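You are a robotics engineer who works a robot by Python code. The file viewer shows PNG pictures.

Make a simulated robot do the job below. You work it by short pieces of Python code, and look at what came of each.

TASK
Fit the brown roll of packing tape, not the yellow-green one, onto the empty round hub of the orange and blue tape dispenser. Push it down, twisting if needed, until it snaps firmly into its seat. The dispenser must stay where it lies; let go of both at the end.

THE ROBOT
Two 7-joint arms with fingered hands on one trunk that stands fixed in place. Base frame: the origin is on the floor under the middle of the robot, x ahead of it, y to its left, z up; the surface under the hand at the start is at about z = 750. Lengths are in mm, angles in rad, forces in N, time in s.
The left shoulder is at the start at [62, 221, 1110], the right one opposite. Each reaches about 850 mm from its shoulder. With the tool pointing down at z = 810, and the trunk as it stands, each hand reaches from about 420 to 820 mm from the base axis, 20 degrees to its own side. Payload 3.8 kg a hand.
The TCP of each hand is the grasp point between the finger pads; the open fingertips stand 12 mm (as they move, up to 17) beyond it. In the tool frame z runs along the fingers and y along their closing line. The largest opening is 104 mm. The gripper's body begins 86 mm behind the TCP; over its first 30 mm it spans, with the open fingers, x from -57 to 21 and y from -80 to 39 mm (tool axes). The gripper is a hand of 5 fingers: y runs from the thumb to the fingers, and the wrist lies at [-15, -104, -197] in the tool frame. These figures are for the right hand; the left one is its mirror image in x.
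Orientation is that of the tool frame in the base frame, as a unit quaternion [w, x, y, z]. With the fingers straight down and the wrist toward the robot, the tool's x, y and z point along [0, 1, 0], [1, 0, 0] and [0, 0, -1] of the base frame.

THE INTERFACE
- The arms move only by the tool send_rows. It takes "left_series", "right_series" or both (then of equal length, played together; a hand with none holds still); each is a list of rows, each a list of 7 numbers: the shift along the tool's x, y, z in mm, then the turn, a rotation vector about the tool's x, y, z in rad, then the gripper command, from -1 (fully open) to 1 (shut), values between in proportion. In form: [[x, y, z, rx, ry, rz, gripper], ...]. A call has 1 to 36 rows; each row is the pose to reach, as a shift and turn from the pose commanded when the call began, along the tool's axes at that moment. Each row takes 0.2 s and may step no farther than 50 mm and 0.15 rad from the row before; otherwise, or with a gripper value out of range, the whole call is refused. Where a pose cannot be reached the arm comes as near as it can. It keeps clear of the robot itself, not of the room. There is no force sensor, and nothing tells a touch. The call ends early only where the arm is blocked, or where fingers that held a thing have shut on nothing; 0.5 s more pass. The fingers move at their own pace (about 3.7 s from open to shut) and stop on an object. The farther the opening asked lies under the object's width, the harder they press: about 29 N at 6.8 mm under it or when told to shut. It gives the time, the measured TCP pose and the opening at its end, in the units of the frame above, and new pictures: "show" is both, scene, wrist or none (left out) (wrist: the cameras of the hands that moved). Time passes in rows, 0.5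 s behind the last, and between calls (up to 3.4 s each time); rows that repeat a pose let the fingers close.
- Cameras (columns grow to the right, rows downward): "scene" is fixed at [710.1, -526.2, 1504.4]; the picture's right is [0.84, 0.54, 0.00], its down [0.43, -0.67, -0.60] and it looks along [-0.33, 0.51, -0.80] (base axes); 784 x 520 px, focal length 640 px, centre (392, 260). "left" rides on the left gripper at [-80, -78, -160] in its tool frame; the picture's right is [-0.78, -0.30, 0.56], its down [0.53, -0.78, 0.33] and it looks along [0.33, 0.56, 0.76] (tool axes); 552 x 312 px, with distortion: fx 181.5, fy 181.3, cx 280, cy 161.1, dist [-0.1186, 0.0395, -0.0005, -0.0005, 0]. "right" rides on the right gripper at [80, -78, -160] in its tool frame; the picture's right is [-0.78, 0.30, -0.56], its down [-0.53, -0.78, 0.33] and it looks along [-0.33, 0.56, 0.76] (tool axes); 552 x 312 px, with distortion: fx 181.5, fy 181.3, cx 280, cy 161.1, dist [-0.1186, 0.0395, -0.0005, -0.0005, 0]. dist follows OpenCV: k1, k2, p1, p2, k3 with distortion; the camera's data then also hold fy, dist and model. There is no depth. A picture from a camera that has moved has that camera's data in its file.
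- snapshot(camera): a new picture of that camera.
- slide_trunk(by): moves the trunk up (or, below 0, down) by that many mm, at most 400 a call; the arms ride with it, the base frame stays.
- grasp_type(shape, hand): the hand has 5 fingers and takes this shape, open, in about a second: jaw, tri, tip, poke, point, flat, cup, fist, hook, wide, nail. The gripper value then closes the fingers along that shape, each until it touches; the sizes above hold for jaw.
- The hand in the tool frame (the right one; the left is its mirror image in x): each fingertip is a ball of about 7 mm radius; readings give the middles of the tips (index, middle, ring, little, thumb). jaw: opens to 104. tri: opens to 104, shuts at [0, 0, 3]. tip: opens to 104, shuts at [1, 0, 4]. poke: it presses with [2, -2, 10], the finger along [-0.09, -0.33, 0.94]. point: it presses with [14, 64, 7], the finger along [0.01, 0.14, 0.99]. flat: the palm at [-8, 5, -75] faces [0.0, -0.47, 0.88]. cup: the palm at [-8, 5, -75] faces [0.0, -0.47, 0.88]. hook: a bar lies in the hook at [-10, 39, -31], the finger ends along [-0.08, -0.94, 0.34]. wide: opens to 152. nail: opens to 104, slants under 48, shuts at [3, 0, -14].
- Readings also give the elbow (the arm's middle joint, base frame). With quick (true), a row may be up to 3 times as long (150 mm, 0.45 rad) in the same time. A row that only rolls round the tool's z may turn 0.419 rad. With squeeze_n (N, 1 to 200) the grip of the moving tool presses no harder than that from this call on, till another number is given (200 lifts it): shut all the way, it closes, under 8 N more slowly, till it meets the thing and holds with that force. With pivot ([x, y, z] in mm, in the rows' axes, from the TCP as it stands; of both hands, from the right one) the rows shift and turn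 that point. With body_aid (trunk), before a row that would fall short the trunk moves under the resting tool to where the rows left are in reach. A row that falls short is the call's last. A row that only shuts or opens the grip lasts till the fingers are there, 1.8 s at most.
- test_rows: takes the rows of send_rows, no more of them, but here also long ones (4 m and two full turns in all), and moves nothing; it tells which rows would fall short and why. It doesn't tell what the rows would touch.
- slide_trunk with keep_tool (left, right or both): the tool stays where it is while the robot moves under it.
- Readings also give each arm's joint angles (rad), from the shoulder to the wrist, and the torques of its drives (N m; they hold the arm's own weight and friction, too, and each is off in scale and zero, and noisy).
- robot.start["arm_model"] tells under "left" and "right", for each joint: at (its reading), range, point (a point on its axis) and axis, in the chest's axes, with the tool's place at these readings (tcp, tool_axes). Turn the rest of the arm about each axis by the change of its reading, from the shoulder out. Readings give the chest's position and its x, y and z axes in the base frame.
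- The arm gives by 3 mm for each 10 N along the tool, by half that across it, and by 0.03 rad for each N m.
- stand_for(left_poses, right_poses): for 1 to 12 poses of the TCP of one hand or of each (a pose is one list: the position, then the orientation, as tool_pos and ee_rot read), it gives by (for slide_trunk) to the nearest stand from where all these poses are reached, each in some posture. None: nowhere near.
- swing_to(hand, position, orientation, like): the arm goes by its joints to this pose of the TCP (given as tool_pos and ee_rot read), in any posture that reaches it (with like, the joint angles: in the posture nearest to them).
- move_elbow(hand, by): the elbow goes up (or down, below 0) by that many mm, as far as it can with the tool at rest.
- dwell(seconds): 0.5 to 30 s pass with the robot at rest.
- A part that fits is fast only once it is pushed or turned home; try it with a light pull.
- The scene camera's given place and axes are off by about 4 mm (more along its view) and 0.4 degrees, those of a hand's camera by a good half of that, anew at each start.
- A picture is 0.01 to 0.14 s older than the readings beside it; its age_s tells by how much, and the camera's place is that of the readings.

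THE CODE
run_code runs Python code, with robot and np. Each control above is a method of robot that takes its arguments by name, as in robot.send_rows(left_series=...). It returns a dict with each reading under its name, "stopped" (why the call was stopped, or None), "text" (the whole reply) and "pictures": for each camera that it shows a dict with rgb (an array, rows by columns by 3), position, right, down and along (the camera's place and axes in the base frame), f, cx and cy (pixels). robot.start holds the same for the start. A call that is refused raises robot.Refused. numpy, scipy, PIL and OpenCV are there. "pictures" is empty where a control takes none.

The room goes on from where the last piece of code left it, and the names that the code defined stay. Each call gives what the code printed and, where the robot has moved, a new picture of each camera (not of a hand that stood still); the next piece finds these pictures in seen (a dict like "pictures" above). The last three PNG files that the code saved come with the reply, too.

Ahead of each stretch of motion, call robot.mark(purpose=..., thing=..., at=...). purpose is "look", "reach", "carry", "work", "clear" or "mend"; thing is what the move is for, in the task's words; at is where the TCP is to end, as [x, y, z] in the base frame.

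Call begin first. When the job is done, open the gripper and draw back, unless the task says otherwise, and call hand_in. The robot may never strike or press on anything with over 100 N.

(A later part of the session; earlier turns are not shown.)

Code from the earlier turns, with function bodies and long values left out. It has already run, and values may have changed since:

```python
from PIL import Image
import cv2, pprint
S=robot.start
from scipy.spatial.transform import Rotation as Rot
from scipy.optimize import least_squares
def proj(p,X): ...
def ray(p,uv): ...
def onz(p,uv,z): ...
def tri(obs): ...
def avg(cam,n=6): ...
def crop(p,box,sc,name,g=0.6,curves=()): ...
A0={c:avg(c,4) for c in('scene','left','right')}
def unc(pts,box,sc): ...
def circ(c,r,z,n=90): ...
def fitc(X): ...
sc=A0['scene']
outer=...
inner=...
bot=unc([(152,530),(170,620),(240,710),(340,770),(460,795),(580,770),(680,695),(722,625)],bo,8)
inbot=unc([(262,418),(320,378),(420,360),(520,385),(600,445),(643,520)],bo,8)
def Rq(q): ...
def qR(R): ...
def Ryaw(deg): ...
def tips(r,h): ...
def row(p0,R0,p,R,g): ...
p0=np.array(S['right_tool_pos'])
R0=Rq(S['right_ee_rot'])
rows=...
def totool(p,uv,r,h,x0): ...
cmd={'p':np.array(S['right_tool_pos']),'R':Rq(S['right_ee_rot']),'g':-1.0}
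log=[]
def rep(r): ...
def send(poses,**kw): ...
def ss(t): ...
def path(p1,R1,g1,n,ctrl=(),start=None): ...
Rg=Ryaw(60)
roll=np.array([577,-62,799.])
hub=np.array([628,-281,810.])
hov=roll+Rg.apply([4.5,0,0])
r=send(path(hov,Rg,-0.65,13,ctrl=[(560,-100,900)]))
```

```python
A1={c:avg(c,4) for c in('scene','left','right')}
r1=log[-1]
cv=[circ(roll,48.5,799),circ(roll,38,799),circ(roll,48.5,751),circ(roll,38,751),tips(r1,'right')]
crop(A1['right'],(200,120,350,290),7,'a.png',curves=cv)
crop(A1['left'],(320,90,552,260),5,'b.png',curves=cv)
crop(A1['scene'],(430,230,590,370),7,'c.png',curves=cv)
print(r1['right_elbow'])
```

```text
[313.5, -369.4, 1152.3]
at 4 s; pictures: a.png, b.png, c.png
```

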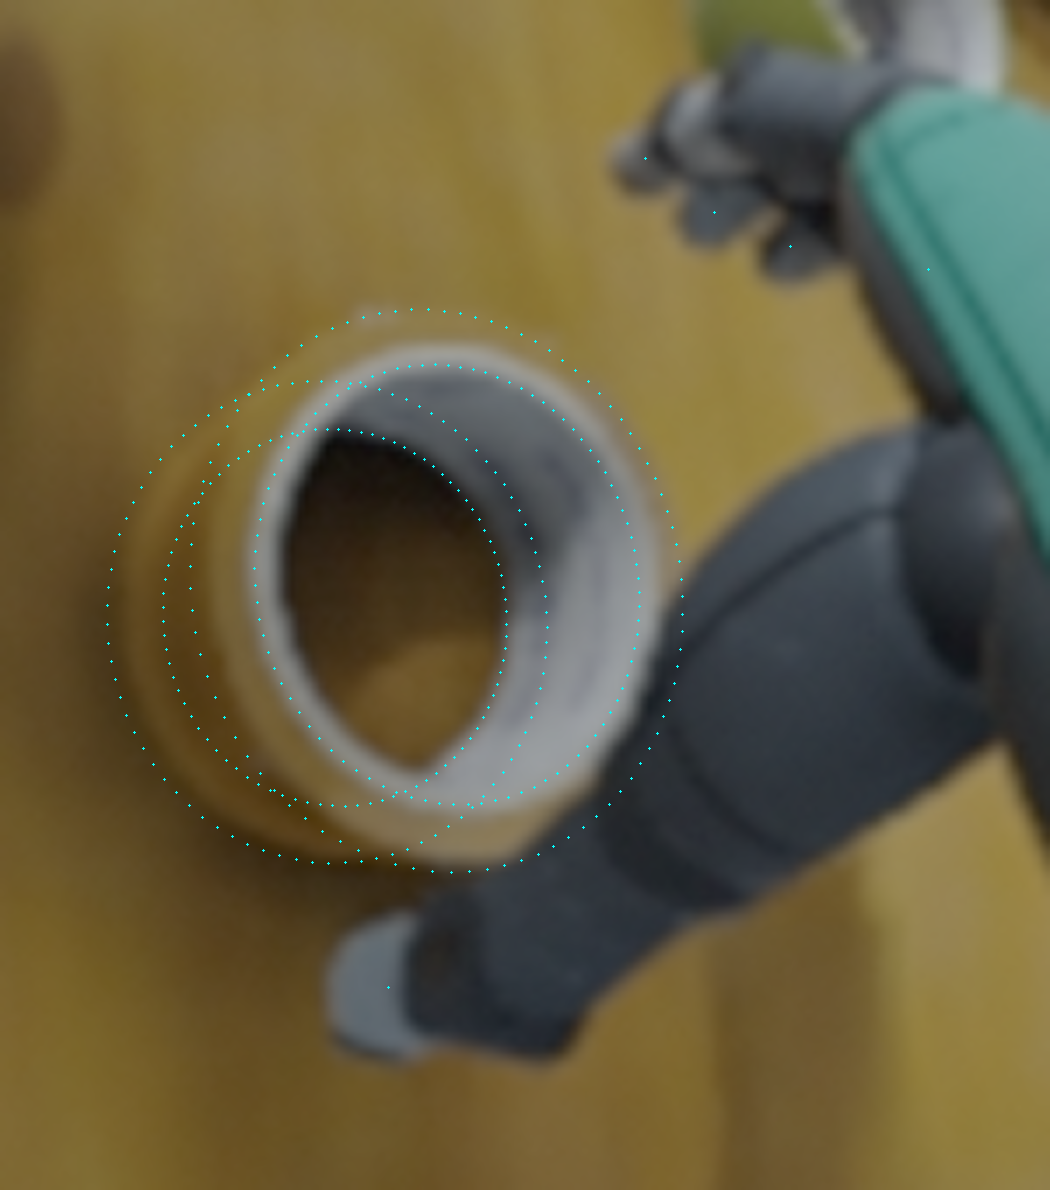

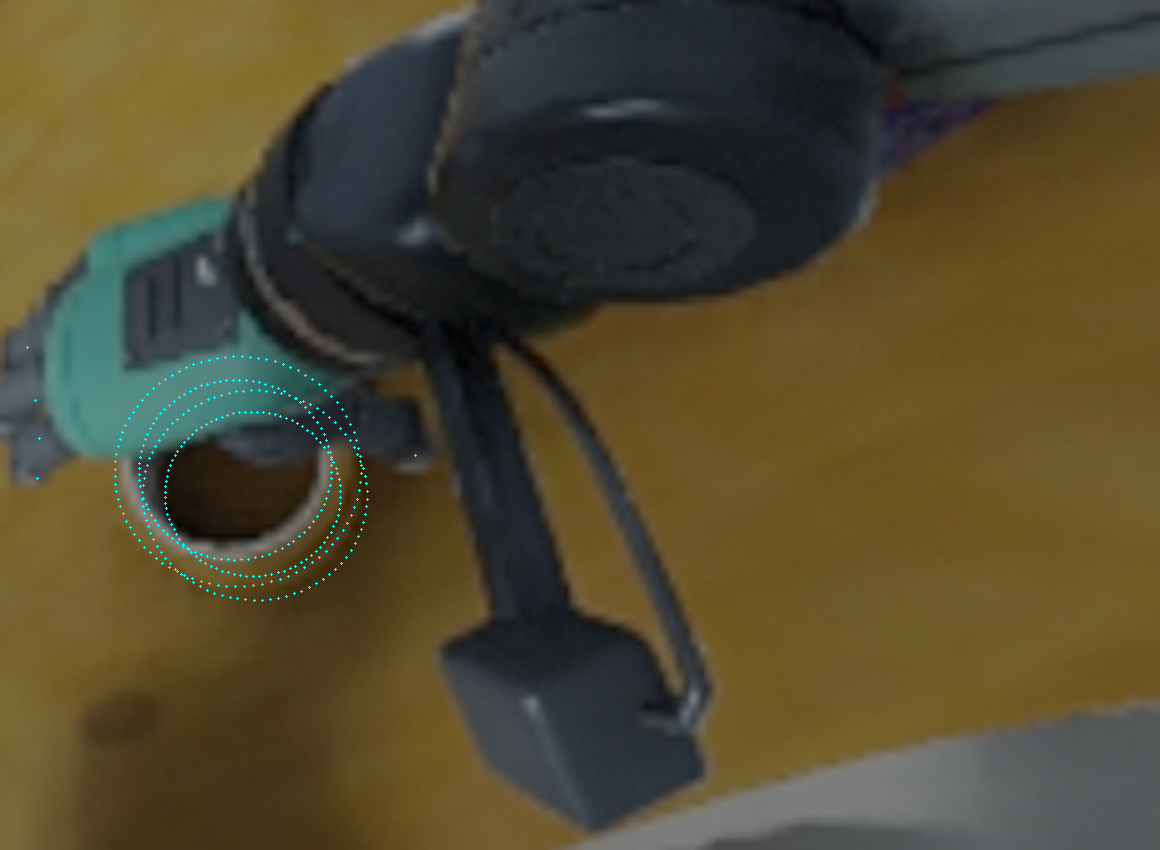

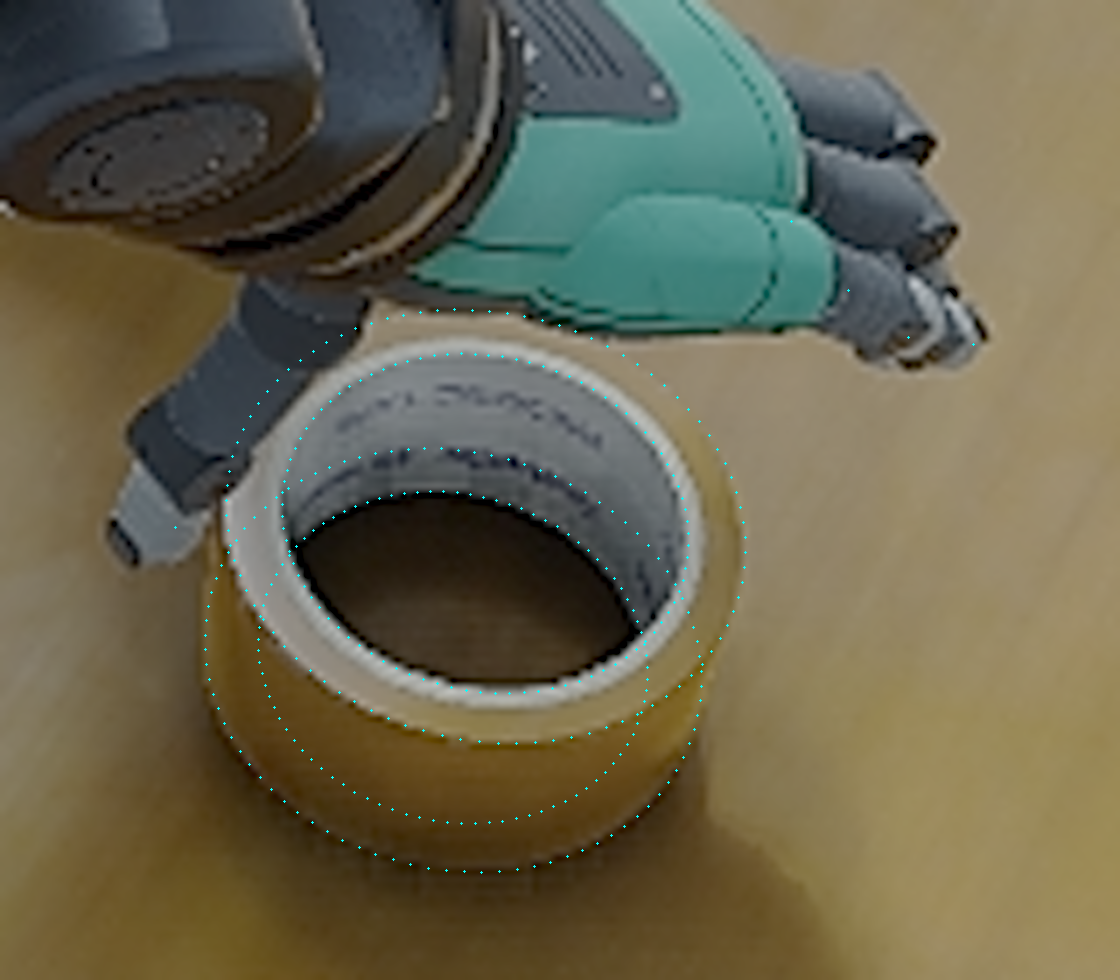

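```python
from scipy.ndimage import map_coordinates, gaussian_filter1d
def track(p,c,r,z,ch,mode,w=4,angs=None,thr=0,Rm=None):
    im=p['fl']@np.array(ch,float);out=[]
    for a in np.radians(angs if angs is not None else np.arange(0,360,6)):
        rr=np.arange(r-w,r+w+.01,0.1)
        L=np.c_[rr*np.cos(a),rr*np.sin(a),0*rr]
        if Rm is not None:L=Rm.apply(L)
        uv=proj(p,L+[c[0],c[1],z]);v=map_coordinates(im,[uv[:,1],uv[:,0]],order=3,mode='nearest')
        s=gaussian_filter1d(v,4,order=0 if mode=='ridge' else 1,mode='nearest')
        if mode=='fall':s=-s
        i=s.argmax()
        if 3<i<len(rr)-4 and s[i]>thr: out.append(uv[i])
    return np.array(out)
def showpts(p,box,scl,pts,g=0.6):
    a=p['fl'].astype(np.float32)[box[1]:box[3],box[0]:box[2]]
    a=cv2.resize(a,None,fx=scl,fy=scl,interpolation=cv2.INTER_CUBIC)
    a=(255*(np.clip(a,0,255)/255)**g).astype(np.uint8).copy()
    for u in (np.array(pts)+0.5-box[:2])*scl-0.5: cv2.circle(a,(int(round(u[0])),int(round(u[1]))),1,(0,255,255),-1)
    return a
def auto(p,pts,size=480):
    c=(pts.min(0)+pts.max(0))/2;h=int(np.ptp(pts,axis=0).max()*0.7)
    b=(max(0,int(c[0])-h),max(0,int(c[1])-h),int(c[0])+h,int(c[1])+h);a=showpts(p,b,size/(2*h),pts)
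    o=np.zeros((size,size,3),np.uint8);o[:a.shape[0],:a.shape[1]]=a[:size,:size];return o
OB=[]
for nm,p in(('scene',A0['scene']),('left',A0['left']),('right',A0['right']),('right',A1['right'])):
    c=roll.copy()
    if p is A0['left']: c=onz(p,(365.1,181.5),799)[0]
    if p is A0['right']: c=onz(p,(127.5,83),799)[0]
    for it in range(3):
        uv=track(p,c,41,799,(-.5,0,1),'fall',w=4)
        X=onz(p,uv,799);q=least_squares(lambda q:np.hypot(X[:,0]-q[0],X[:,1]-q[1])-q[2],[c[0],c[1],41],loss='cauchy',f_scale=.4);c=q.x
    uv=uv[abs(q.fun)<1];print(nm,'core',fitc(onz(p,uv,799)),len(uv));OB.append((nm,p,'core',uv))
for nm,p in(('scene',A0['scene']),('left',A0['left']),('right',A0['right'])):
    c=hub.copy()
    for it in range(3):
        uv=track(p,c,34,810,(.3,1,0),'ridge',w=4) if nm=='scene' else track(p,c,34,810,(.5,-.5,1),'ridge',w=6)
        X=onz(p,uv,810);q=least_squares(lambda q:np.hypot(X[:,0]-q[0],X[:,1]-q[1])-q[2],[c[0],c[1],34],loss='cauchy',f_scale=.4);c=q.x
    uv=uv[abs(q.fun)<1.5];print(nm,'hub',fitc(onz(p,uv,810)),len(uv));OB.append((nm,p,'hub',uv))
ims=[auto(p,uv) for _,p,_,uv in OB];ims.append(ims[0]*0)
Image.fromarray(np.vstack([np.hstack(ims[:4]),np.hstack(ims[4:])])).save('a.png')
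```

```text
scene core (array([576.4, -61.9,  41.1]), np.float64(0.25)) 55
left core (array([582.7, -60.6,  42.1]), np.float64(0.48)) 57
right core (array([578.9, -60.3,  41.9]), np.float64(0.56)) 42
right core (array([579.2, -60.7,  40.9]), np.float64(0.33)) 56
scene hub (array([ 627.4, -281. ,   34.6]), np.float64(0.22)) 60
left hub (array([ 633.4, -281.6,   35.5]), np.float64(0.43)) 55
right hub (array([ 632.5, -276.5,   36.6]), np.float64(0.71)) 46
at 4 s; pictures: a.png
```

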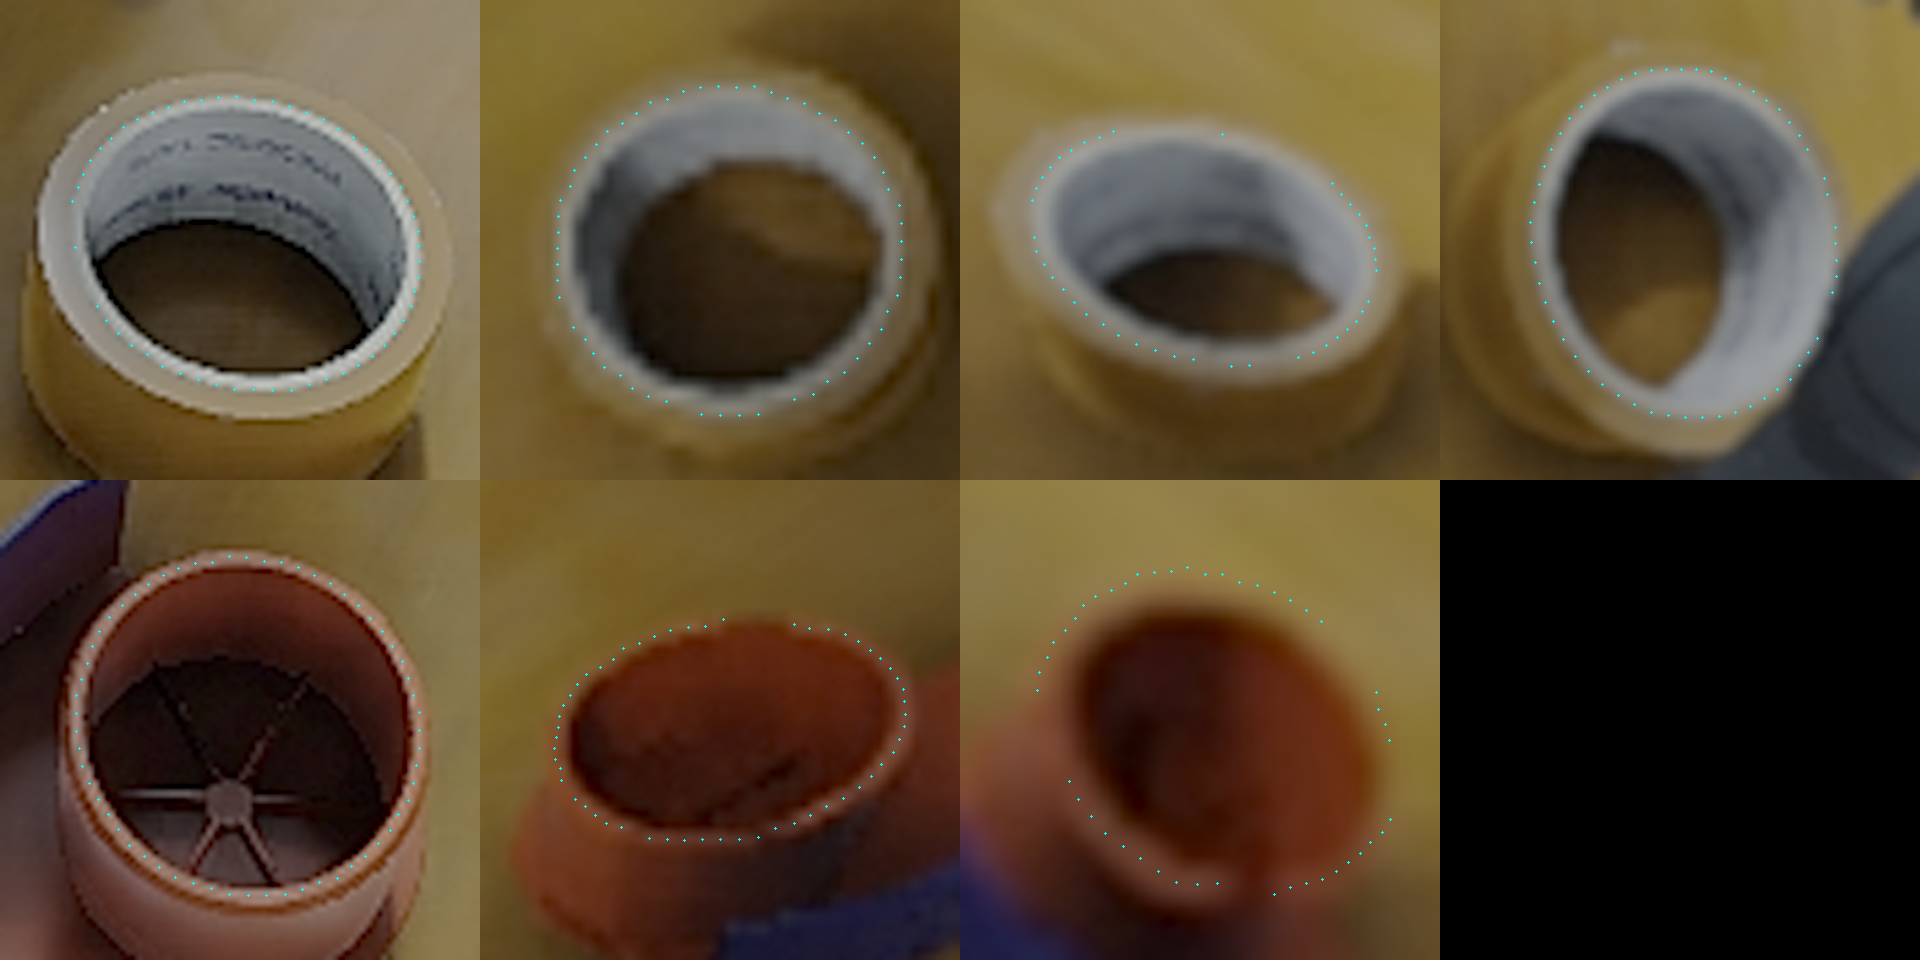

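```python
roll=np.array([578.7,-61,799.]);hub=np.array([629.7,-280.3,810.])
gw=lambda mm:1-2*mm/152
gp=roll-Rg.apply([-4.5,2,0]);gp[2]=788.5
ps=path(gp,Rg,gw(120),5)
t=robot.test_rows(right_series=[row(cmd['p'],cmd['R'],*x) for x in ps]);print(t['text'])
if 'every row is in reach' in t['text']:
    robot.mark(purpose='reach',thing='brown roll of packing tape',at=gp.tolist())
    r=send(ps+[(gp,Rg,gw(82))]*2)
```

```text
right hand would fall short: row 3, 4, 5 (row 3: joint 1, 2 at its end (1 is at the shoulder); short by 4.0 mm and 0.0 rad; another posture of the arm reaches the last pose; with body_aid the robot looks for a place from which the rows are in reach)
right fingertips at the last pose, as now bent (base frame): [[602.0, 4.0, 793.0], [617.0, -5.0, 792.0], [631.0, -12.0, 796.0], [643.0, -23.0, 816.0], [538.0, -119.0, 793.0]]
at 4 s; pictures: scene
```

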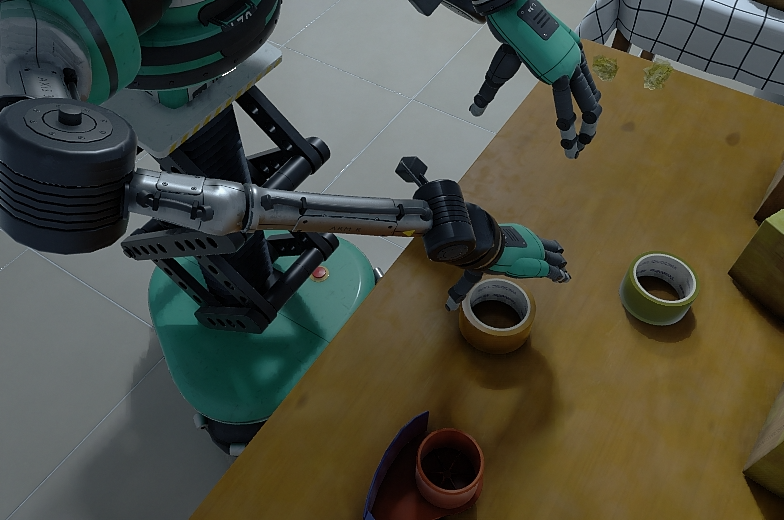

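```python
M=S['arm_model']['right'];ax=np.array(M['axis']);pt=np.array(M['point']);at=np.array(M['at']);rg=np.array(M['range'])
def fk(q,cp,ca,full=False):
    R=np.eye(3);t=np.zeros(3);A=[];Pp=[]
    for i in range(7):
        A.append(R@ax[i]);Pp.append(R@pt[i]+t)
        Ri=Rot.from_rotvec(ax[i]/np.linalg.norm(ax[i])*(q[i]-at[i])).as_matrix()
        t=t+R@(pt[i]-Ri@pt[i]);R=R@Ri
    C=np.array(ca).T
    p=C@(R@np.array(M['tcp'])+t)+cp;Rt=Rot.from_matrix(C@R@np.array(M['tool_axes']).T)
    if full:return p,Rt,np.array(A)@C.T,np.array(Pp)@C.T+cp
    return p,Rt
cp=np.array(r1['chest position']);ca=r1['chest axes'];q1=np.array(r1['right_joint angles'])
print(fk(q1,cp,ca)[0])
from scipy.optimize import minimize
def margin(p,R,cp,q0):
    def eq(x):
        a,b=fk(x[:7],cp,ca);return np.r_[(a-p)/300,(b*R.inv()).as_rotvec()]
    s=minimize(lambda x:-x[7],np.r_[q0,0],constraints=[{'type':'eq','fun':eq},{'type':'ineq','fun':lambda x:np.r_[x[:7]-rg[:,0]-x[7],rg[:,1]-x[:7]-x[7],x[1]-1.7]}],method='SLSQP')
    return s.x.round(2),s.success
for dz in (0,-43,-80,-120,-160):
    print(dz)
    for p,y in((gp,60),(gp+[0,0,90],60),((625,-280,870),60),((625,-280,785),60),((625,-280,785),75),((625,-280,785),90)):
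        print('  ',np.round(p),y,margin(np.array(p,float),Ryaw(y),cp+[0,0,dz],q1))
```

```text
[571.92314272 -59.62299082 830.0656464 ]
0
   [574. -60. 788.] 60 (array([-1.18,  2.59,  0.91,  1.52,  2.1 , -0.43, -0.43, -0.03]), True)
   [574. -60. 878.] 60 (array([-1.09,  2.5 ,  1.07,  1.59,  2.02, -0.63, -0.32,  0.07]), True)
   [ 625 -280  870] 60 (array([-0.99,  2.36,  0.74,  1.19,  2.7 , -0.85, -1.2 ,  0.16]), True)
   [ 625 -280  785] 60 (array([-1.17,  2.43,  0.69,  1.1 ,  2.88, -0.75, -1.39, -0.02]), True)
   [ 625 -280  785] 75 (array([-1.25,  2.53,  0.71,  0.87,  2.96, -1.01, -1.65, -0.1 ]), True)
   [ 625 -280  785] 90 (array([-1.36,  2.68,  0.66,  0.55,  3.07, -1.31, -1.9 , -0.21]), True)
-43
   [574. -60. 788.] 60 (array([-1.13,  2.54,  0.99,  1.56,  2.05, -0.52, -0.37,  0.02]), True)
   [574. -60. 878.] 60 (array([-1.06,  2.47,  1.16,  1.6 ,  2.  , -0.74, -0.29,  0.09]), True)
   [ 625 -280  870] 60 (array([-0.93,  2.34,  0.78,  1.2 ,  2.64, -0.92, -1.12,  0.22]), True)
   [ 625 -280  785] 60 (array([-1.07,  2.39,  0.71,  1.16,  2.78, -0.79, -1.29,  0.08]), True)
   [ 625 -280  785] 75 (array([-1.16,  2.48,  0.75,  0.95,  2.87, -1.04, -1.56, -0.01]), True)
   [ 625 -280  785] 90 (array([-1.26,  2.62,  0.72,  0.67,  2.97, -1.31, -1.82, -0.1 ]), True)
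-80
   [574. -60. 788.] 60 (array([-1.09,  2.51,  1.05,  1.59,  2.02, -0.61, -0.33,  0.06]), True)
   [574. -60. 878.] 60 (array([-1.05,  2.46,  1.25,  1.58,  2.  , -0.84, -0.27,  0.11]), True)
   [ 625 -280  870] 60 (array([-0.9 ,  2.32,  0.87,  1.19,  2.55, -1.01, -1.04,  0.25]), True)
   [ 625 -280  785] 60 (array([-1.  ,  2.36,  0.74,  1.19,  2.71, -0.84, -1.21,  0.15]), True)
   [ 625 -280  785] 75 (array([-1.09,  2.45,  0.78,  0.98,  2.81, -1.08, -1.49,  0.06]), True)
   [ 625 -280  785] 90 (array([-1.19,  2.59,  0.77,  0.72,  2.9 , -1.34, -1.76, -0.03]), True)
-120
   [574. -60. 788.] 60 (array([-1.07,  2.48,  1.14,  1.6 ,  2.01, -0.71, -0.3 ,  0.09]), True)
   [574. -60. 878.] 60 (array([-1.04,  2.46,  1.35,  1.56,  1.98, -0.95, -0.25,  0.11]), True)
   [ 625 -280  870] 60 (array([-0.89,  2.31,  0.98,  1.16,  2.47, -1.1 , -0.97,  0.26]), True)
   [ 625 -280  785] 60 (array([-0.94,  2.34,  0.78,  1.2 ,  2.65, -0.91, -1.13,  0.21]), True)
   [ 625 -280  785] 75 (array([-1.03,  2.43,  0.83,  1.  ,  2.74, -1.14, -1.42,  0.12]), True)
   [ 625 -280  785] 90 (array([-1.14,  2.55,  0.87,  0.74,  2.79, -1.4 , -1.68,  0.01]), True)
-160
   [574. -60. 788.] 60 (array([-1.05,  2.46,  1.23,  1.59,  2.  , -0.81, -0.28,  0.1 ]), True)
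   [574. -60. 878.] 60 (array([-1.05,  2.47,  1.48,  1.51,  1.96, -1.07, -0.23,  0.1 ]), True)
   [ 625 -280  870] 60 (array([-0.9 ,  2.31,  1.1 ,  1.11,  2.4 , -1.21, -0.91,  0.25]), True)
   [ 625 -280  785] 60 (array([-0.91,  2.32,  0.86,  1.19,  2.56, -0.99, -1.05,  0.25]), True)
   [ 625 -280  785] 75 (array([-1.  ,  2.41,  0.91,  0.99,  2.67, -1.22, -1.35,  0.15]), True)
   [ 625 -280  785] 90 (array([-1.12,  2.53,  1.01,  0.73,  2.67, -1.47, -1.6 ,  0.03]), True)
at 4 s; pictures: none, as the robot has not moved
```

```python
robot.mark(purpose='reach',thing='brown roll of packing tape',at=gp.tolist())
r=robot.slide_trunk(by=-43.0);cmd['p']=cmd['p']+[0,0,-43];log.append(r);rep(r);print(r['text'])
ps=[(gp,Rg,gw(82))]*2
t=robot.test_rows(right_series=[row(cmd['p'],cmd['R'],*x) for x in ps+[(gp+[0,0,80],Rg,0),((625,-280,868),Rg,0),((625,-280,775),Rg,0)]]);print(t['text'])
```

```text
t 5.2 stop None pos [571.3, -58.8, 790.0] cmd [573.1 -59.8 789. ] rot err(base) [ 0.0019 -0.0005  0.0016] gap 126.1
 tips [[6.1, 68.9, -3.5], [-11.4, 70.3, -3.2], [-27.0, 71.5, -7.1], [-43.3, 68.5, -27.0], [0.0, -71.0, -4.4]]
 q [-1.045, 2.489, 1.004, 1.663, 1.943, -0.529, -0.262] tau [15.34, 1.8, 7.8, -2.64, 0.18, 0.9, -0.02] chest [41.3, -0.0, 1068.9]
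t: 5.2
left_tool_pos: [540.5, 11.3, 990.5]
left_ee_rot: [0.001, 0.707, 0.707, 0.0]
left_finger_gap: 103.7
left_shape: jaw
left_fingertips: [[-6.2, 58.5, 2.9], [10.9, 59.5, 4.4], [28.0, 59.9, 0.6], [42.7, 56.9, -19.3], [0.5, -58.8, 2.3]]
left_joint angles: [1.464, 0.239, -0.819, 1.834, 0.625, -2.012, 0.972]
left_joint torques: [14.25, -1.64, 5.76, 1.68, -0.53, 0.57, 0.01]
left_elbow: [359.7, 267.4, 976.9]
right_tool_pos: [571.3, -58.8, 790.0]
right_ee_rot: [0.0, 0.258, 0.966, 0.001]
right_finger_gap: 126.1
right_shape: wide
right_fingertips: [[6.1, 68.9, -3.5], [-11.4, 70.3, -3.2], [-27.0, 71.5, -7.1], [-43.3, 68.5, -27.0], [0.0, -71.0, -4.4]]
right_joint angles: [-1.045, 2.489, 1.004, 1.663, 1.943, -0.529, -0.262]
right_joint torques: [15.34, 1.8, 7.8, -2.64, 0.18, 0.9, -0.02]
right_elbow: [322.3, -380.3, 1111.6]
trunk travel left (down, up): [-148.0, 308.0]
chest position: [41.3, -0.0, 1068.9]
chest axes: [[0.9693, 0.0, -0.2458], [0.0, 1.0, 0.0], [0.2458, 0.0, 0.9693]]
every row is in reach
right fingertips at the last pose, as now bent (base frame): [[653.0, -217.0, 780.0], [668.0, -224.0, 779.0], [683.0, -231.0, 783.0], [695.0, -242.0, 803.0], [588.0, -341.0, 780.0]]
at 5 s; pictures: scene, right, left
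```

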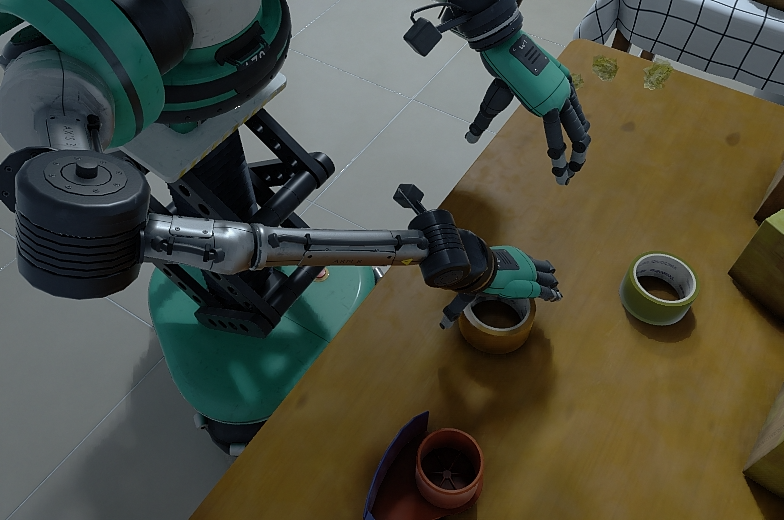

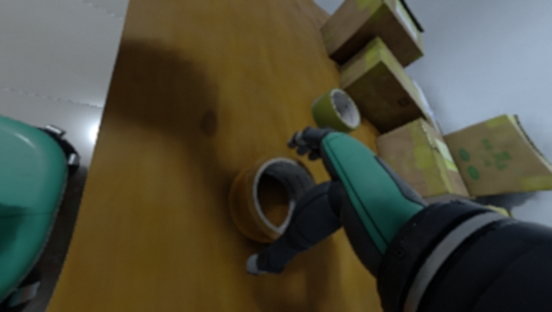

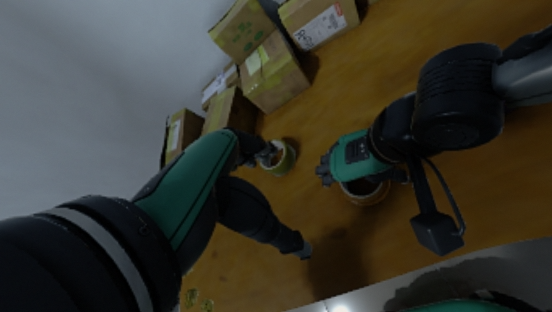

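```python
A2={c:avg(c,4) for c in('right',)};r2=log[-1]
cmd['p']=np.array([571.6,-59.0,789.9])
r=send([(gp,Rg,gw(115)),(gp,Rg,gw(82)),(gp,Rg,gw(82))])
A3={c:avg(c,4) for c in('scene','left','right')};r3=log[-1]
cv=[circ(roll,48.5,799),circ(roll,41,799),circ(roll,48.5,751),circ(roll,38,751),tips(r3,'right')]
crop(A3['right'],(200,120,350,290),7,'a.png',curves=cv)
crop(A2['right'],(200,120,350,290),7,'b.png',curves=cv)
crop(A3['scene'],(430,230,590,370),7,'c.png')
```

```text
t 6.8 stop None pos [572.7, -61.3, 789.8] cmd [573.8 -60.5 788.5] rot err(base) [-0.0014  0.0024 -0.0003] gap 96.7
 tips [[5.8, 51.4, 2.7], [-12.1, 51.6, 4.6], [-27.5, 49.4, -0.5], [-40.6, 40.8, -11.9], [0.6, -55.0, 3.7]]
 q [-1.054, 2.492, 1.009, 1.648, 1.95, -0.536, -0.276] tau [14.88, 1.77, 6.51, -2.7, -0.04, 0.58, 0.06] chest [41.8, 0.1, 1069.0]
at 7 s; pictures: scene, right, a.png, b.png, c.png
```

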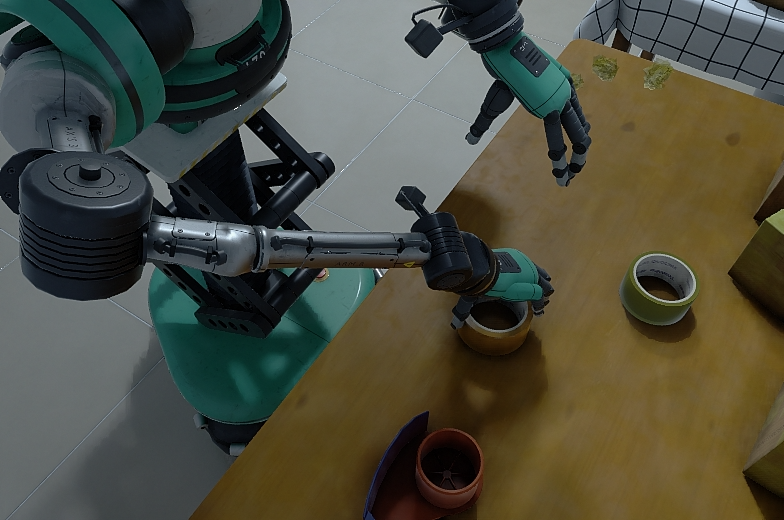

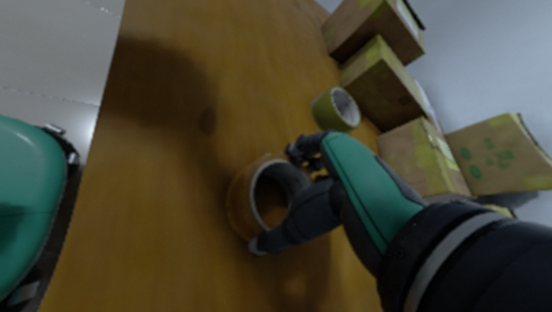

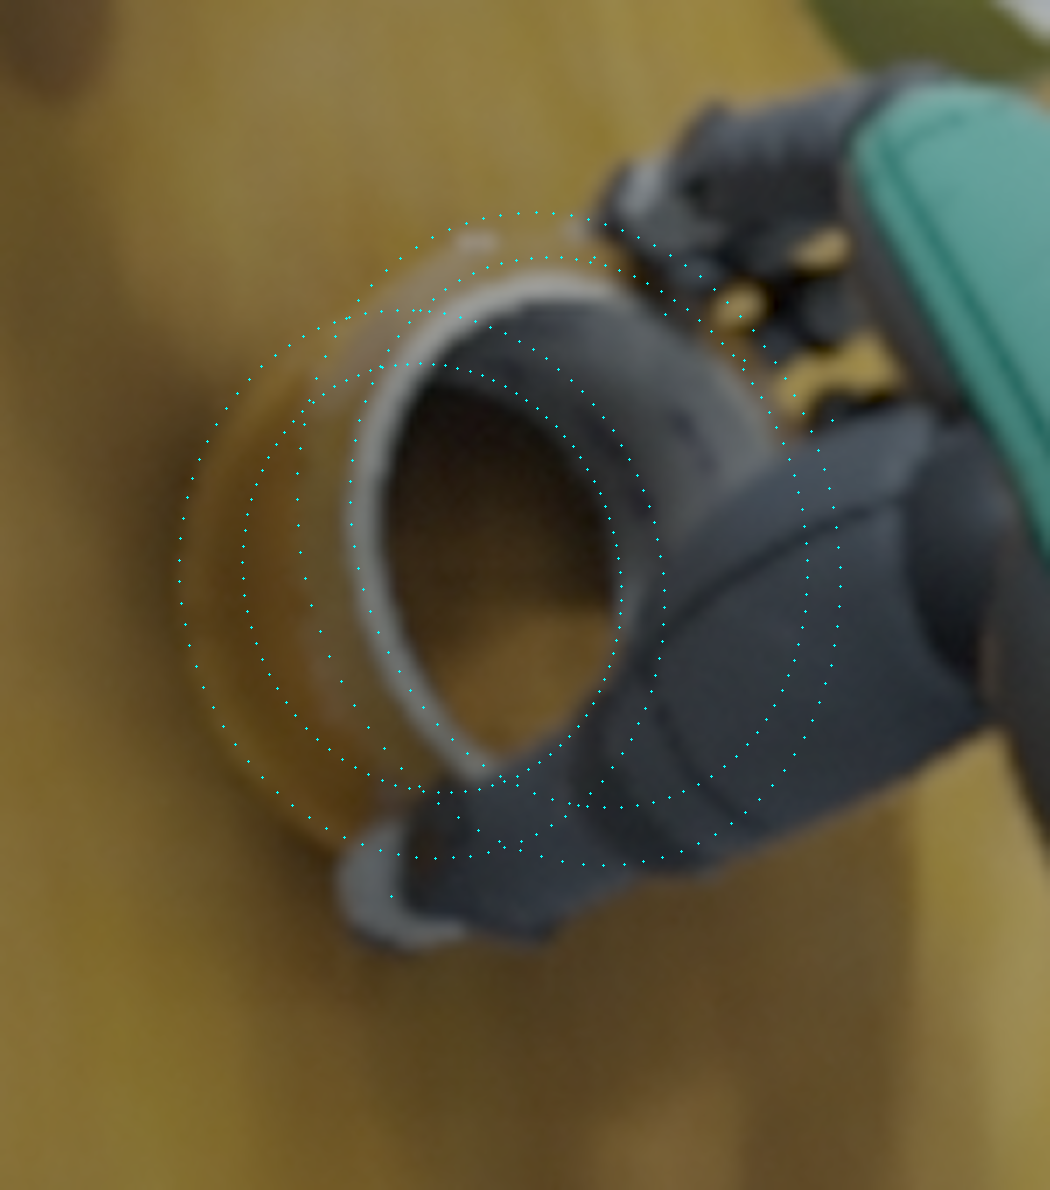

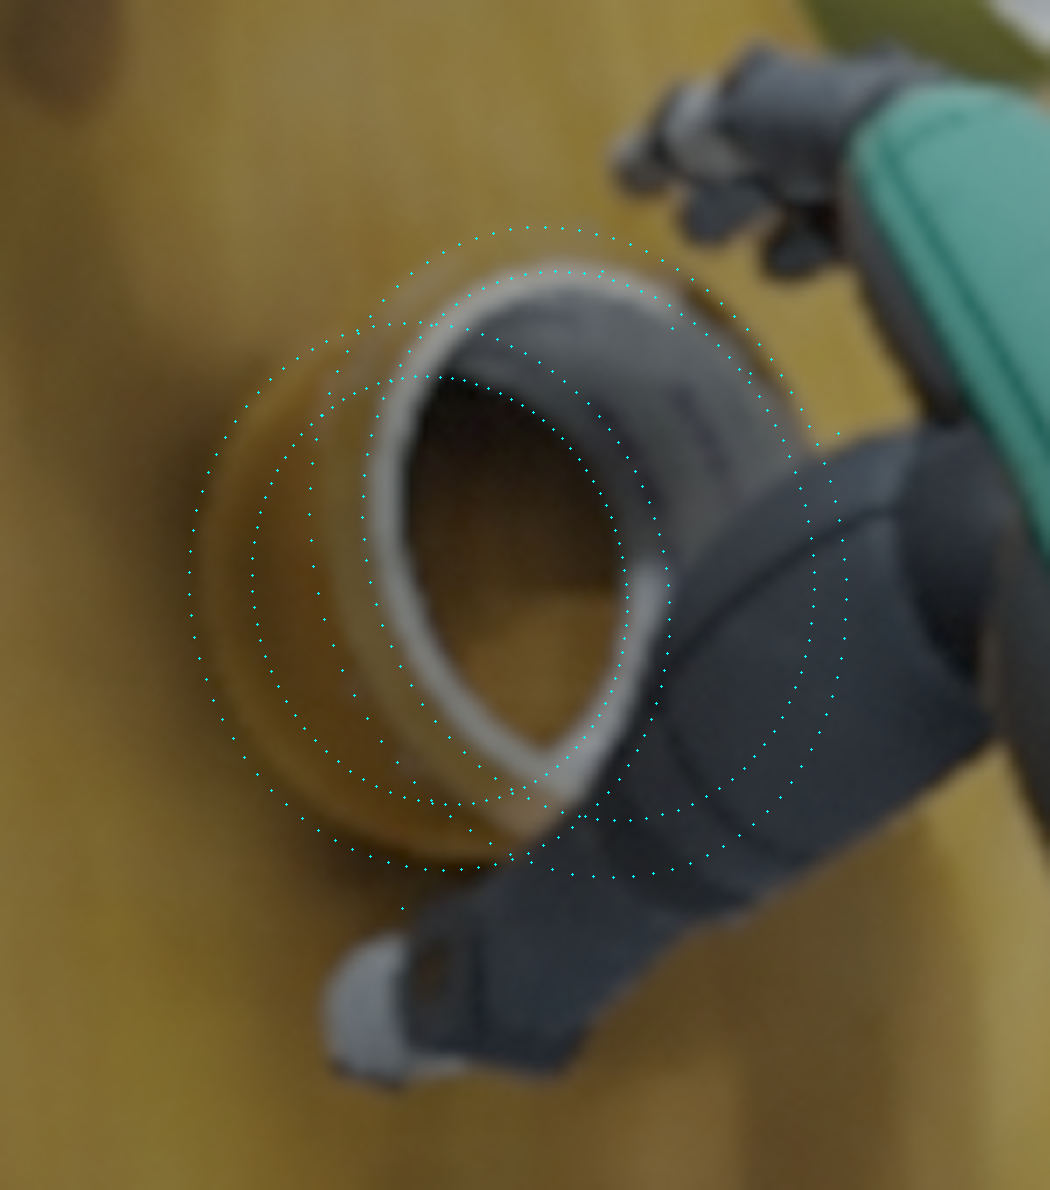

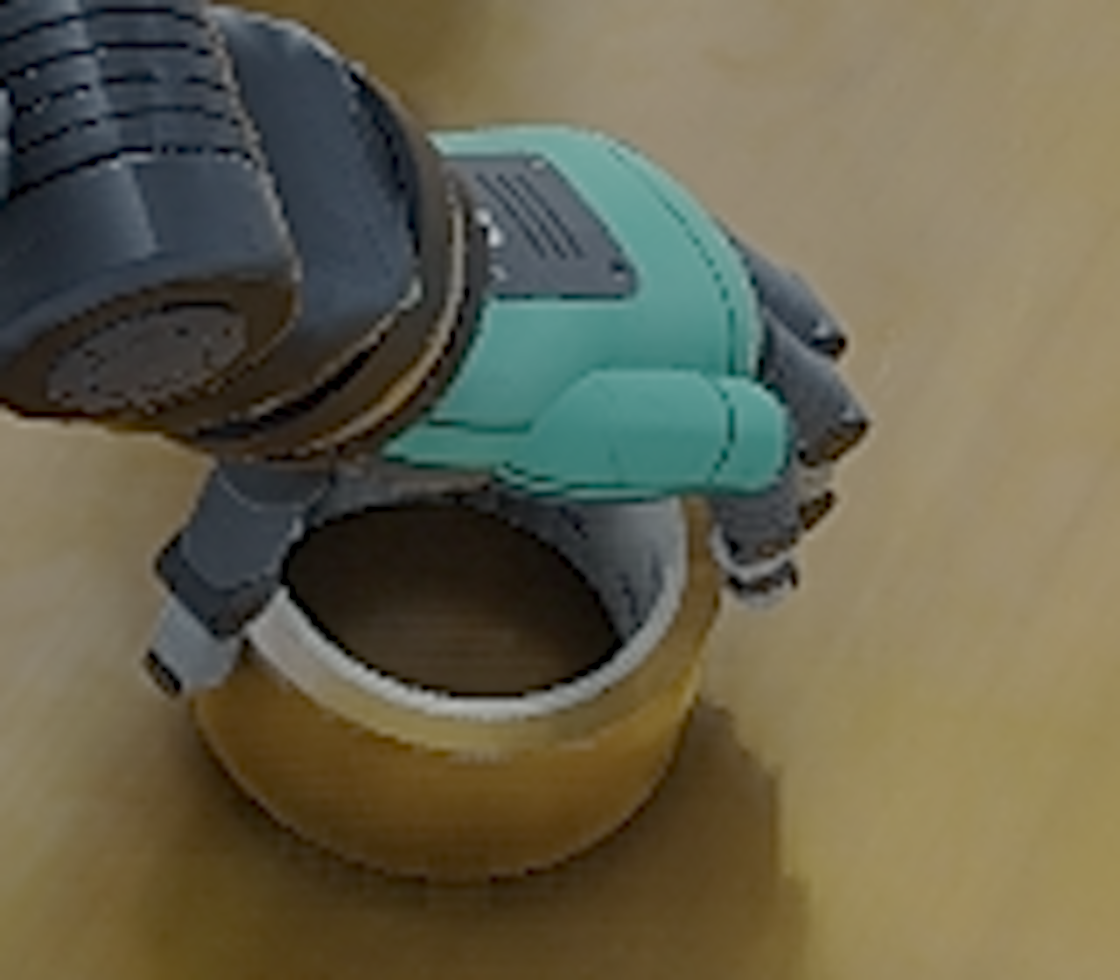

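```python
robot.mark(purpose='carry',thing='brown roll of packing tape',at=[625.,-278.,860.])
r=send(path((582,-95,865),Rg,gw(82),7,ctrl=[gp+[0,0,60]]))
A4={c:avg(c,4) for c in('scene','left','right')};r4=log[-1]
crop(A4['right'],(200,120,350,290),7,'a.png')
crop(A4['scene'],(420,210,600,370),7,'c.png')
```

```text
t 8.7 stop None pos [583.4, -95.7, 865.0] cmd [582. -95. 865.] rot err(base) [ 0.003   0.0033 -0.0003] gap 97.4
 tips [[5.8, 51.4, 2.7], [-11.3, 53.3, 4.0], [-27.5, 49.4, -0.5], [-41.9, 44.3, -13.2], [-0.8, -55.1, 3.3]]
 q [-0.948, 2.382, 1.087, 1.653, 2.058, -0.721, -0.375] tau [15.27, 2.48, 9.04, -3.24, 0.36, 0.8, 0.02] chest [42.5, -0.3, 1069.0]
at 9 s; pictures: scene, right, a.png, c.png
```

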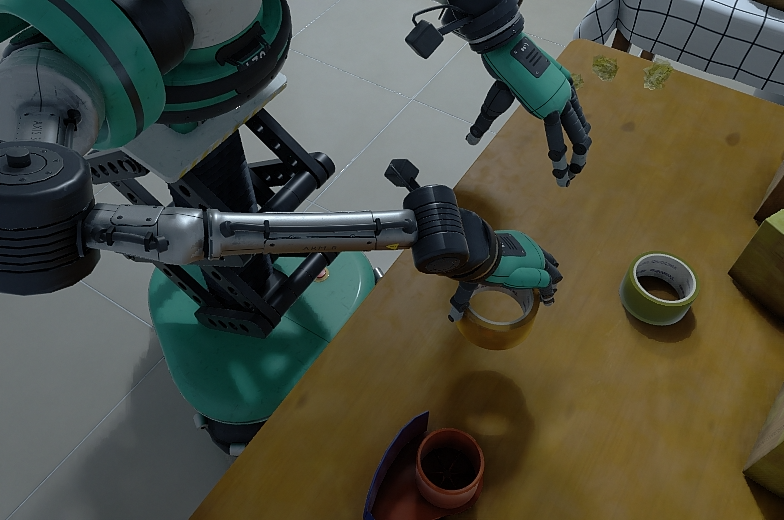

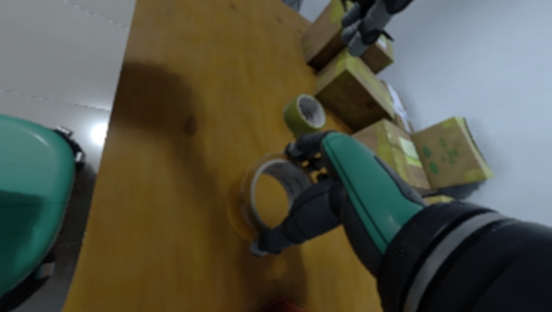

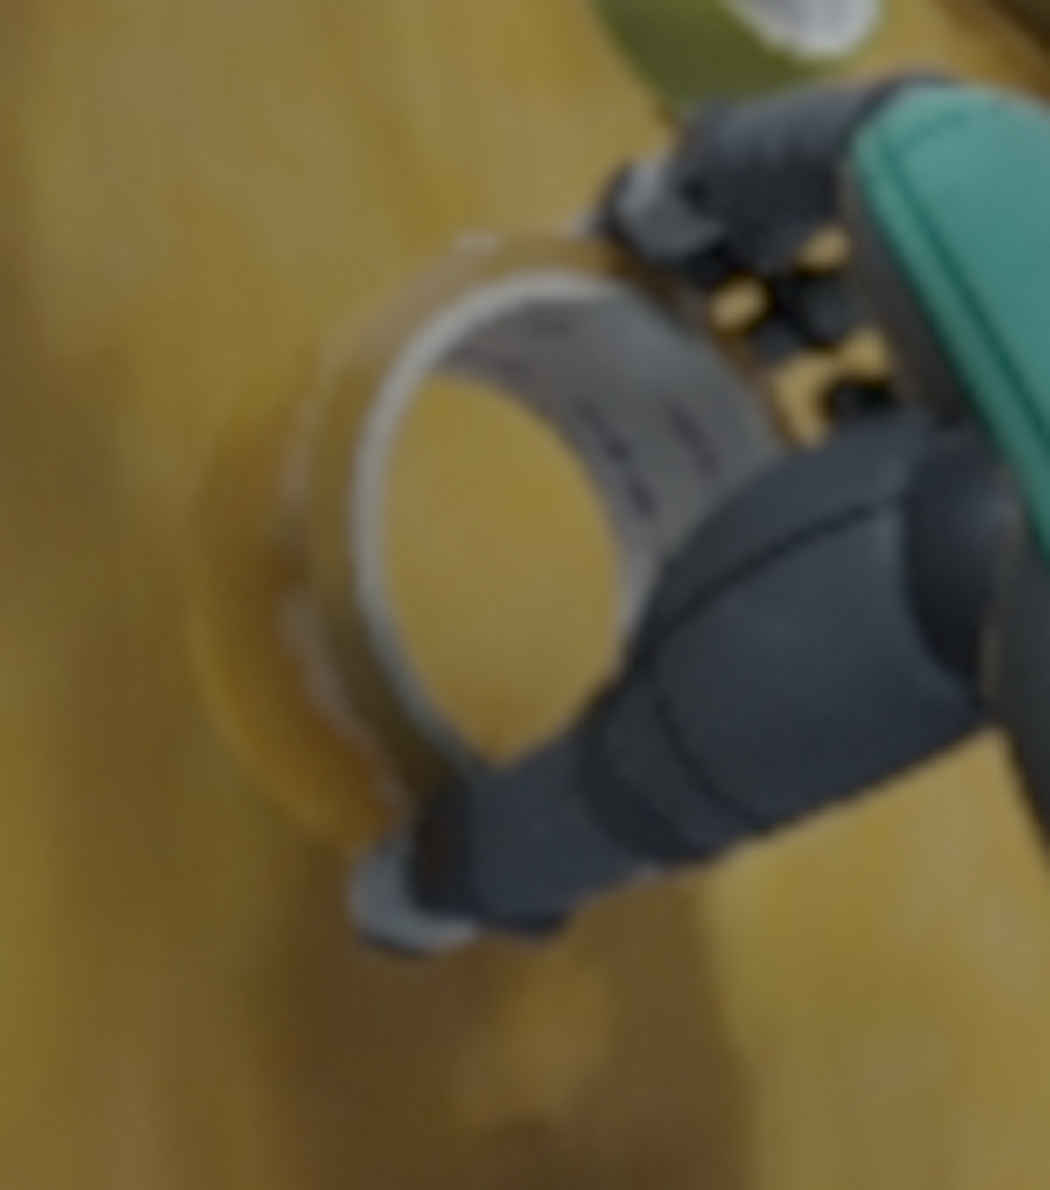

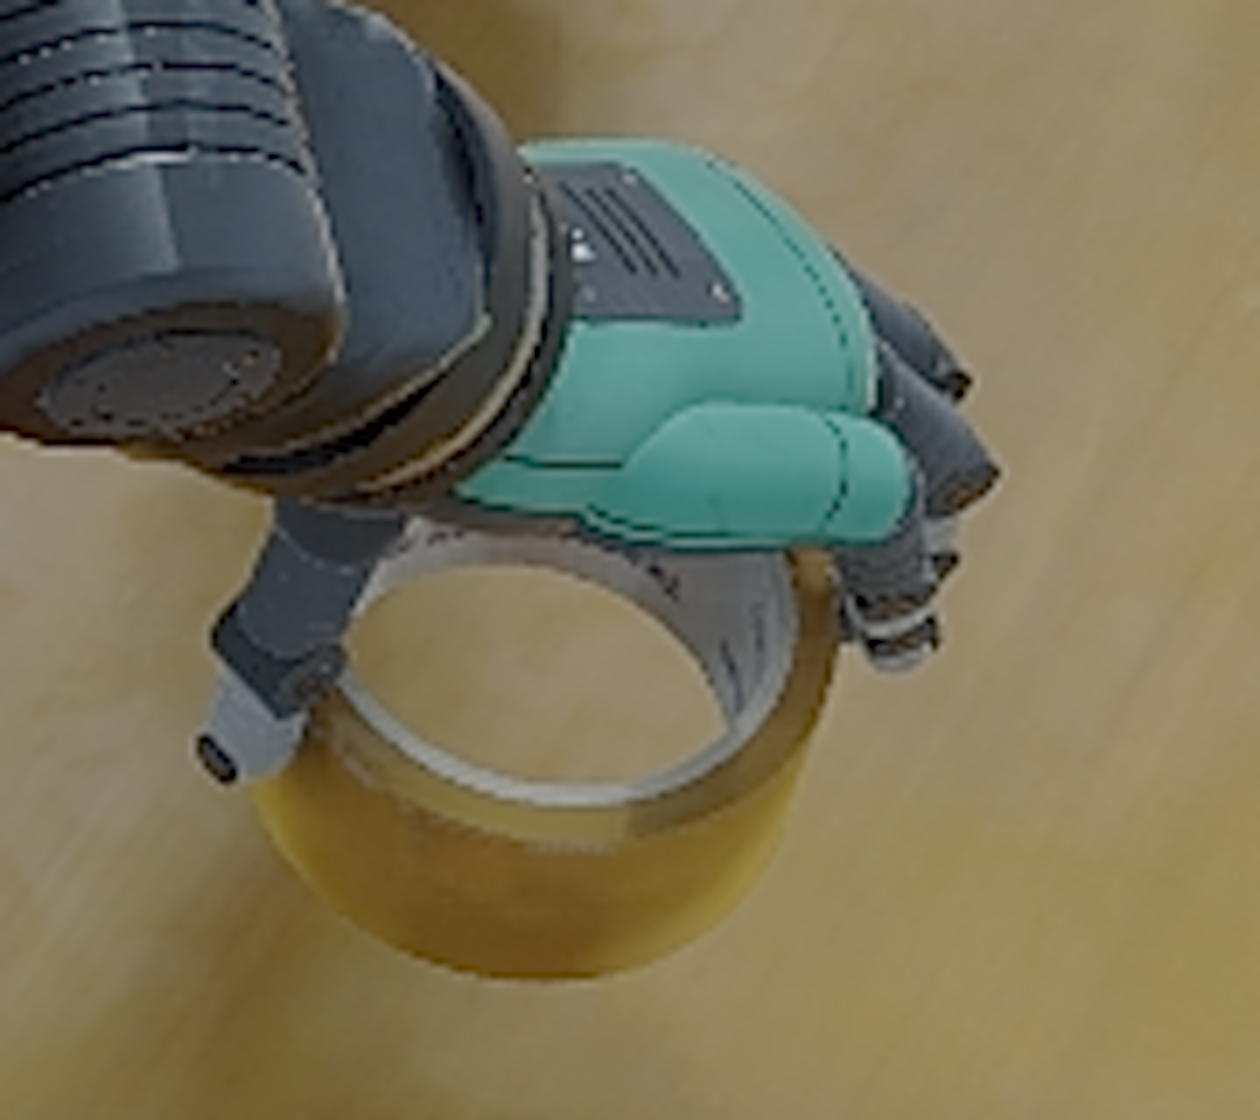

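```python
def adj(p,d):
    B=np.c_[p['right'],p['down'],p['along']];B2=B@Rot.from_rotvec(d[3:]).as_matrix()
    q=dict(p);q['position']=p['position']+B@d[:3];q['right'],q['down'],q['along']=B2.T;return q
def cres(p,uv,c,n,r):
    d=ray(p,uv);X=p['position']+d*(((c-p['position'])@n)/(d@n))[:,None]
    v=X-c;l=np.linalg.norm(v,axis=1);u=v/l[:,None]
    Y=c+u*r;a=proj(p,Y);t=proj(p,Y+np.cross(n,u)*.1)-a;t/=np.linalg.norm(t,axis=1)[:,None]
    e=uv-a;return e[:,0]*t[:,1]-e[:,1]*t[:,0]
O=[(nm,p,'roll0' if k=='core' else 'hub','core' if k=='core' else 'rim',uv) for nm,p,k,uv in OB[:6]]
O+=[('scene',sc,'roll0','out',outer),('scene',sc,'roll0','in',inner),('scene',sc,'roll0','outb',bot),('scene',sc,'roll0','inb',inbot)]
b=(200,120)
O+=[('right',A1['right'],'roll0','inb',unc([(340,428),(400,443),(455,482),(492,545),(509,620),(500,690),(470,742),(440,765)],b,7)),
    ('right',A1['right'],'roll0','in',unc([(310,455),(287,510),(280,570),(292,645),(325,712),(375,760)],b,7)),
    ('right',A2['right'],'roll0','inb',unc([(455,372),(515,390),(575,445),(615,510),(633,590),(620,670),(585,730)],b,7)),
    ('right',A2['right'],'roll0','in',unc([(600,292),(530,297),(470,335),(425,405),(404,490),(412,590),(448,670),(510,735)],b,7))]
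O4=[('right',A4['right'],'h4','inb',unc([(445,373),(505,388),(565,445),(600,510),(620,590),(612,660)],b,7)),
    ('right',A4['right'],'h4','in',unc([(580,300),(520,305),(460,340),(410,400),(385,490),(390,590),(425,685),(475,750)],b,7)),
    ('right',A4['right'],'h4','core',unc([(775,440),(720,355),(640,290),(550,269),(470,293),(400,360),(362,440),(350,520),(362,610),(400,695),(445,755)],b,7))]
b=(420,210)
O4+=[('scene',A4['scene'],'h4','inb',unc([(360,615),(420,580),(500,562),(580,577),(660,622),(710,680),(730,725)],b,7)),
     ('scene',A4['scene'],'h4','in',unc([(352,675),(400,727),(470,768),(560,787),(650,778),(715,748),(765,690),(781,620)],b,7)),
     ('scene',A4['scene'],'h4','core',unc([(345,695),(400,750),(470,790),(570,808),(660,797),(730,762),(780,695),(797,620)],b,7)),
     ('scene',A4['scene'],'h4','outb',unc([(262,815),(310,885),(380,942),(460,972),(540,982),(630,968),(710,925),(770,855)],b,7))]
def bundle(O,hs,x0=None):
    names=list(hs)
    def un(x):
        D={'scene':x[0:6],'left':x[6:12],'right':x[12:18]}
        ob={'roll0':(x[18:21],np.array([0,0,1.])),'hub':(x[21:24],np.array([0,0,1.]))}
        H,ri,rc,ro,rh=x[24:29]
        for i,n in enumerate(names):
            y=x[29+5*i:34+5*i];v=np.r_[y[3:],1];ob[n]=(y[:3],v/np.linalg.norm(v))
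        F={'core':(rc,0),'in':(ri,0),'out':(ro,0),'inb':(ri,H),'outb':(ro,H),'rim':(rh,0),'rimin':(rh-1.9,0)}
        return D,ob,F
    def f(x):
        D,ob,F=un(x);R=[]
        for nm,p,o,k,uv in O:
            c,n=ob[o];r,h=F[k];R.append(cres(adj(p,D[nm]),uv,c-n*h,n,r)/0.4*min(1,np.sqrt(8/len(uv))))
        R+=[x[0:6]/[3,3,5,.005,.005,.005],x[6:12]/[2,2,2,.003,.003,.003],x[12:18]/[2,2,2,.003,.003,.003],[(x[20]-x[24]-750)/4]]
        return np.concatenate(R)
    x0=np.r_[np.zeros(18),roll,hub,48,38,41,48.5,34.6,np.concatenate([np.r_[hs[n],0,0] for n in names])]
    s=least_squares(f,x0,x_scale='jac',loss='soft_l1');D,ob,F=un(s.x)
    np.set_printoptions(suppress=True,precision=3,linewidth=150)
    print('rms',np.sqrt(np.mean(s.fun**2)));print(D);print(ob);print(s.x[24:29]);return D,ob,F
D,ob,F=bundle(O+O4,{'h4':(587,-98,874)})
def inhand(r,o):
    R=Rq(r['right_ee_rot']);return R.inv().apply(o[0]-r['right_tool_pos']),R.inv().apply(o[1])
print(inhand(r4,ob['h4']))
```

```text
rms 0.6513777769237533
{'scene': array([-2.066, -0.715,  0.547,  0.002,  0.004, -0.004]), 'left': array([ 2.738,  1.524,  0.761, -0.002,  0.001,  0.   ]), 'right': array([-1.067, -0.785, -5.278,  0.001,  0.01 , -0.001])}
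{'roll0': (array([577.69 , -61.622, 804.127]), array([0., 0., 1.])), 'hub': (array([ 628.257, -278.999,  813.151]), array([0., 0., 1.])), 'h4': (array([ 585.896, -100.241,  878.735]), array([ 0.002, -0.033,  0.999]))}
[46.956 37.208 41.152 48.255 34.614]
(array([ -4.373,  -2.671, -13.757]), array([-0.014, -0.027, -1.   ]))
at 9 s; pictures: none, as the robot has not moved
```

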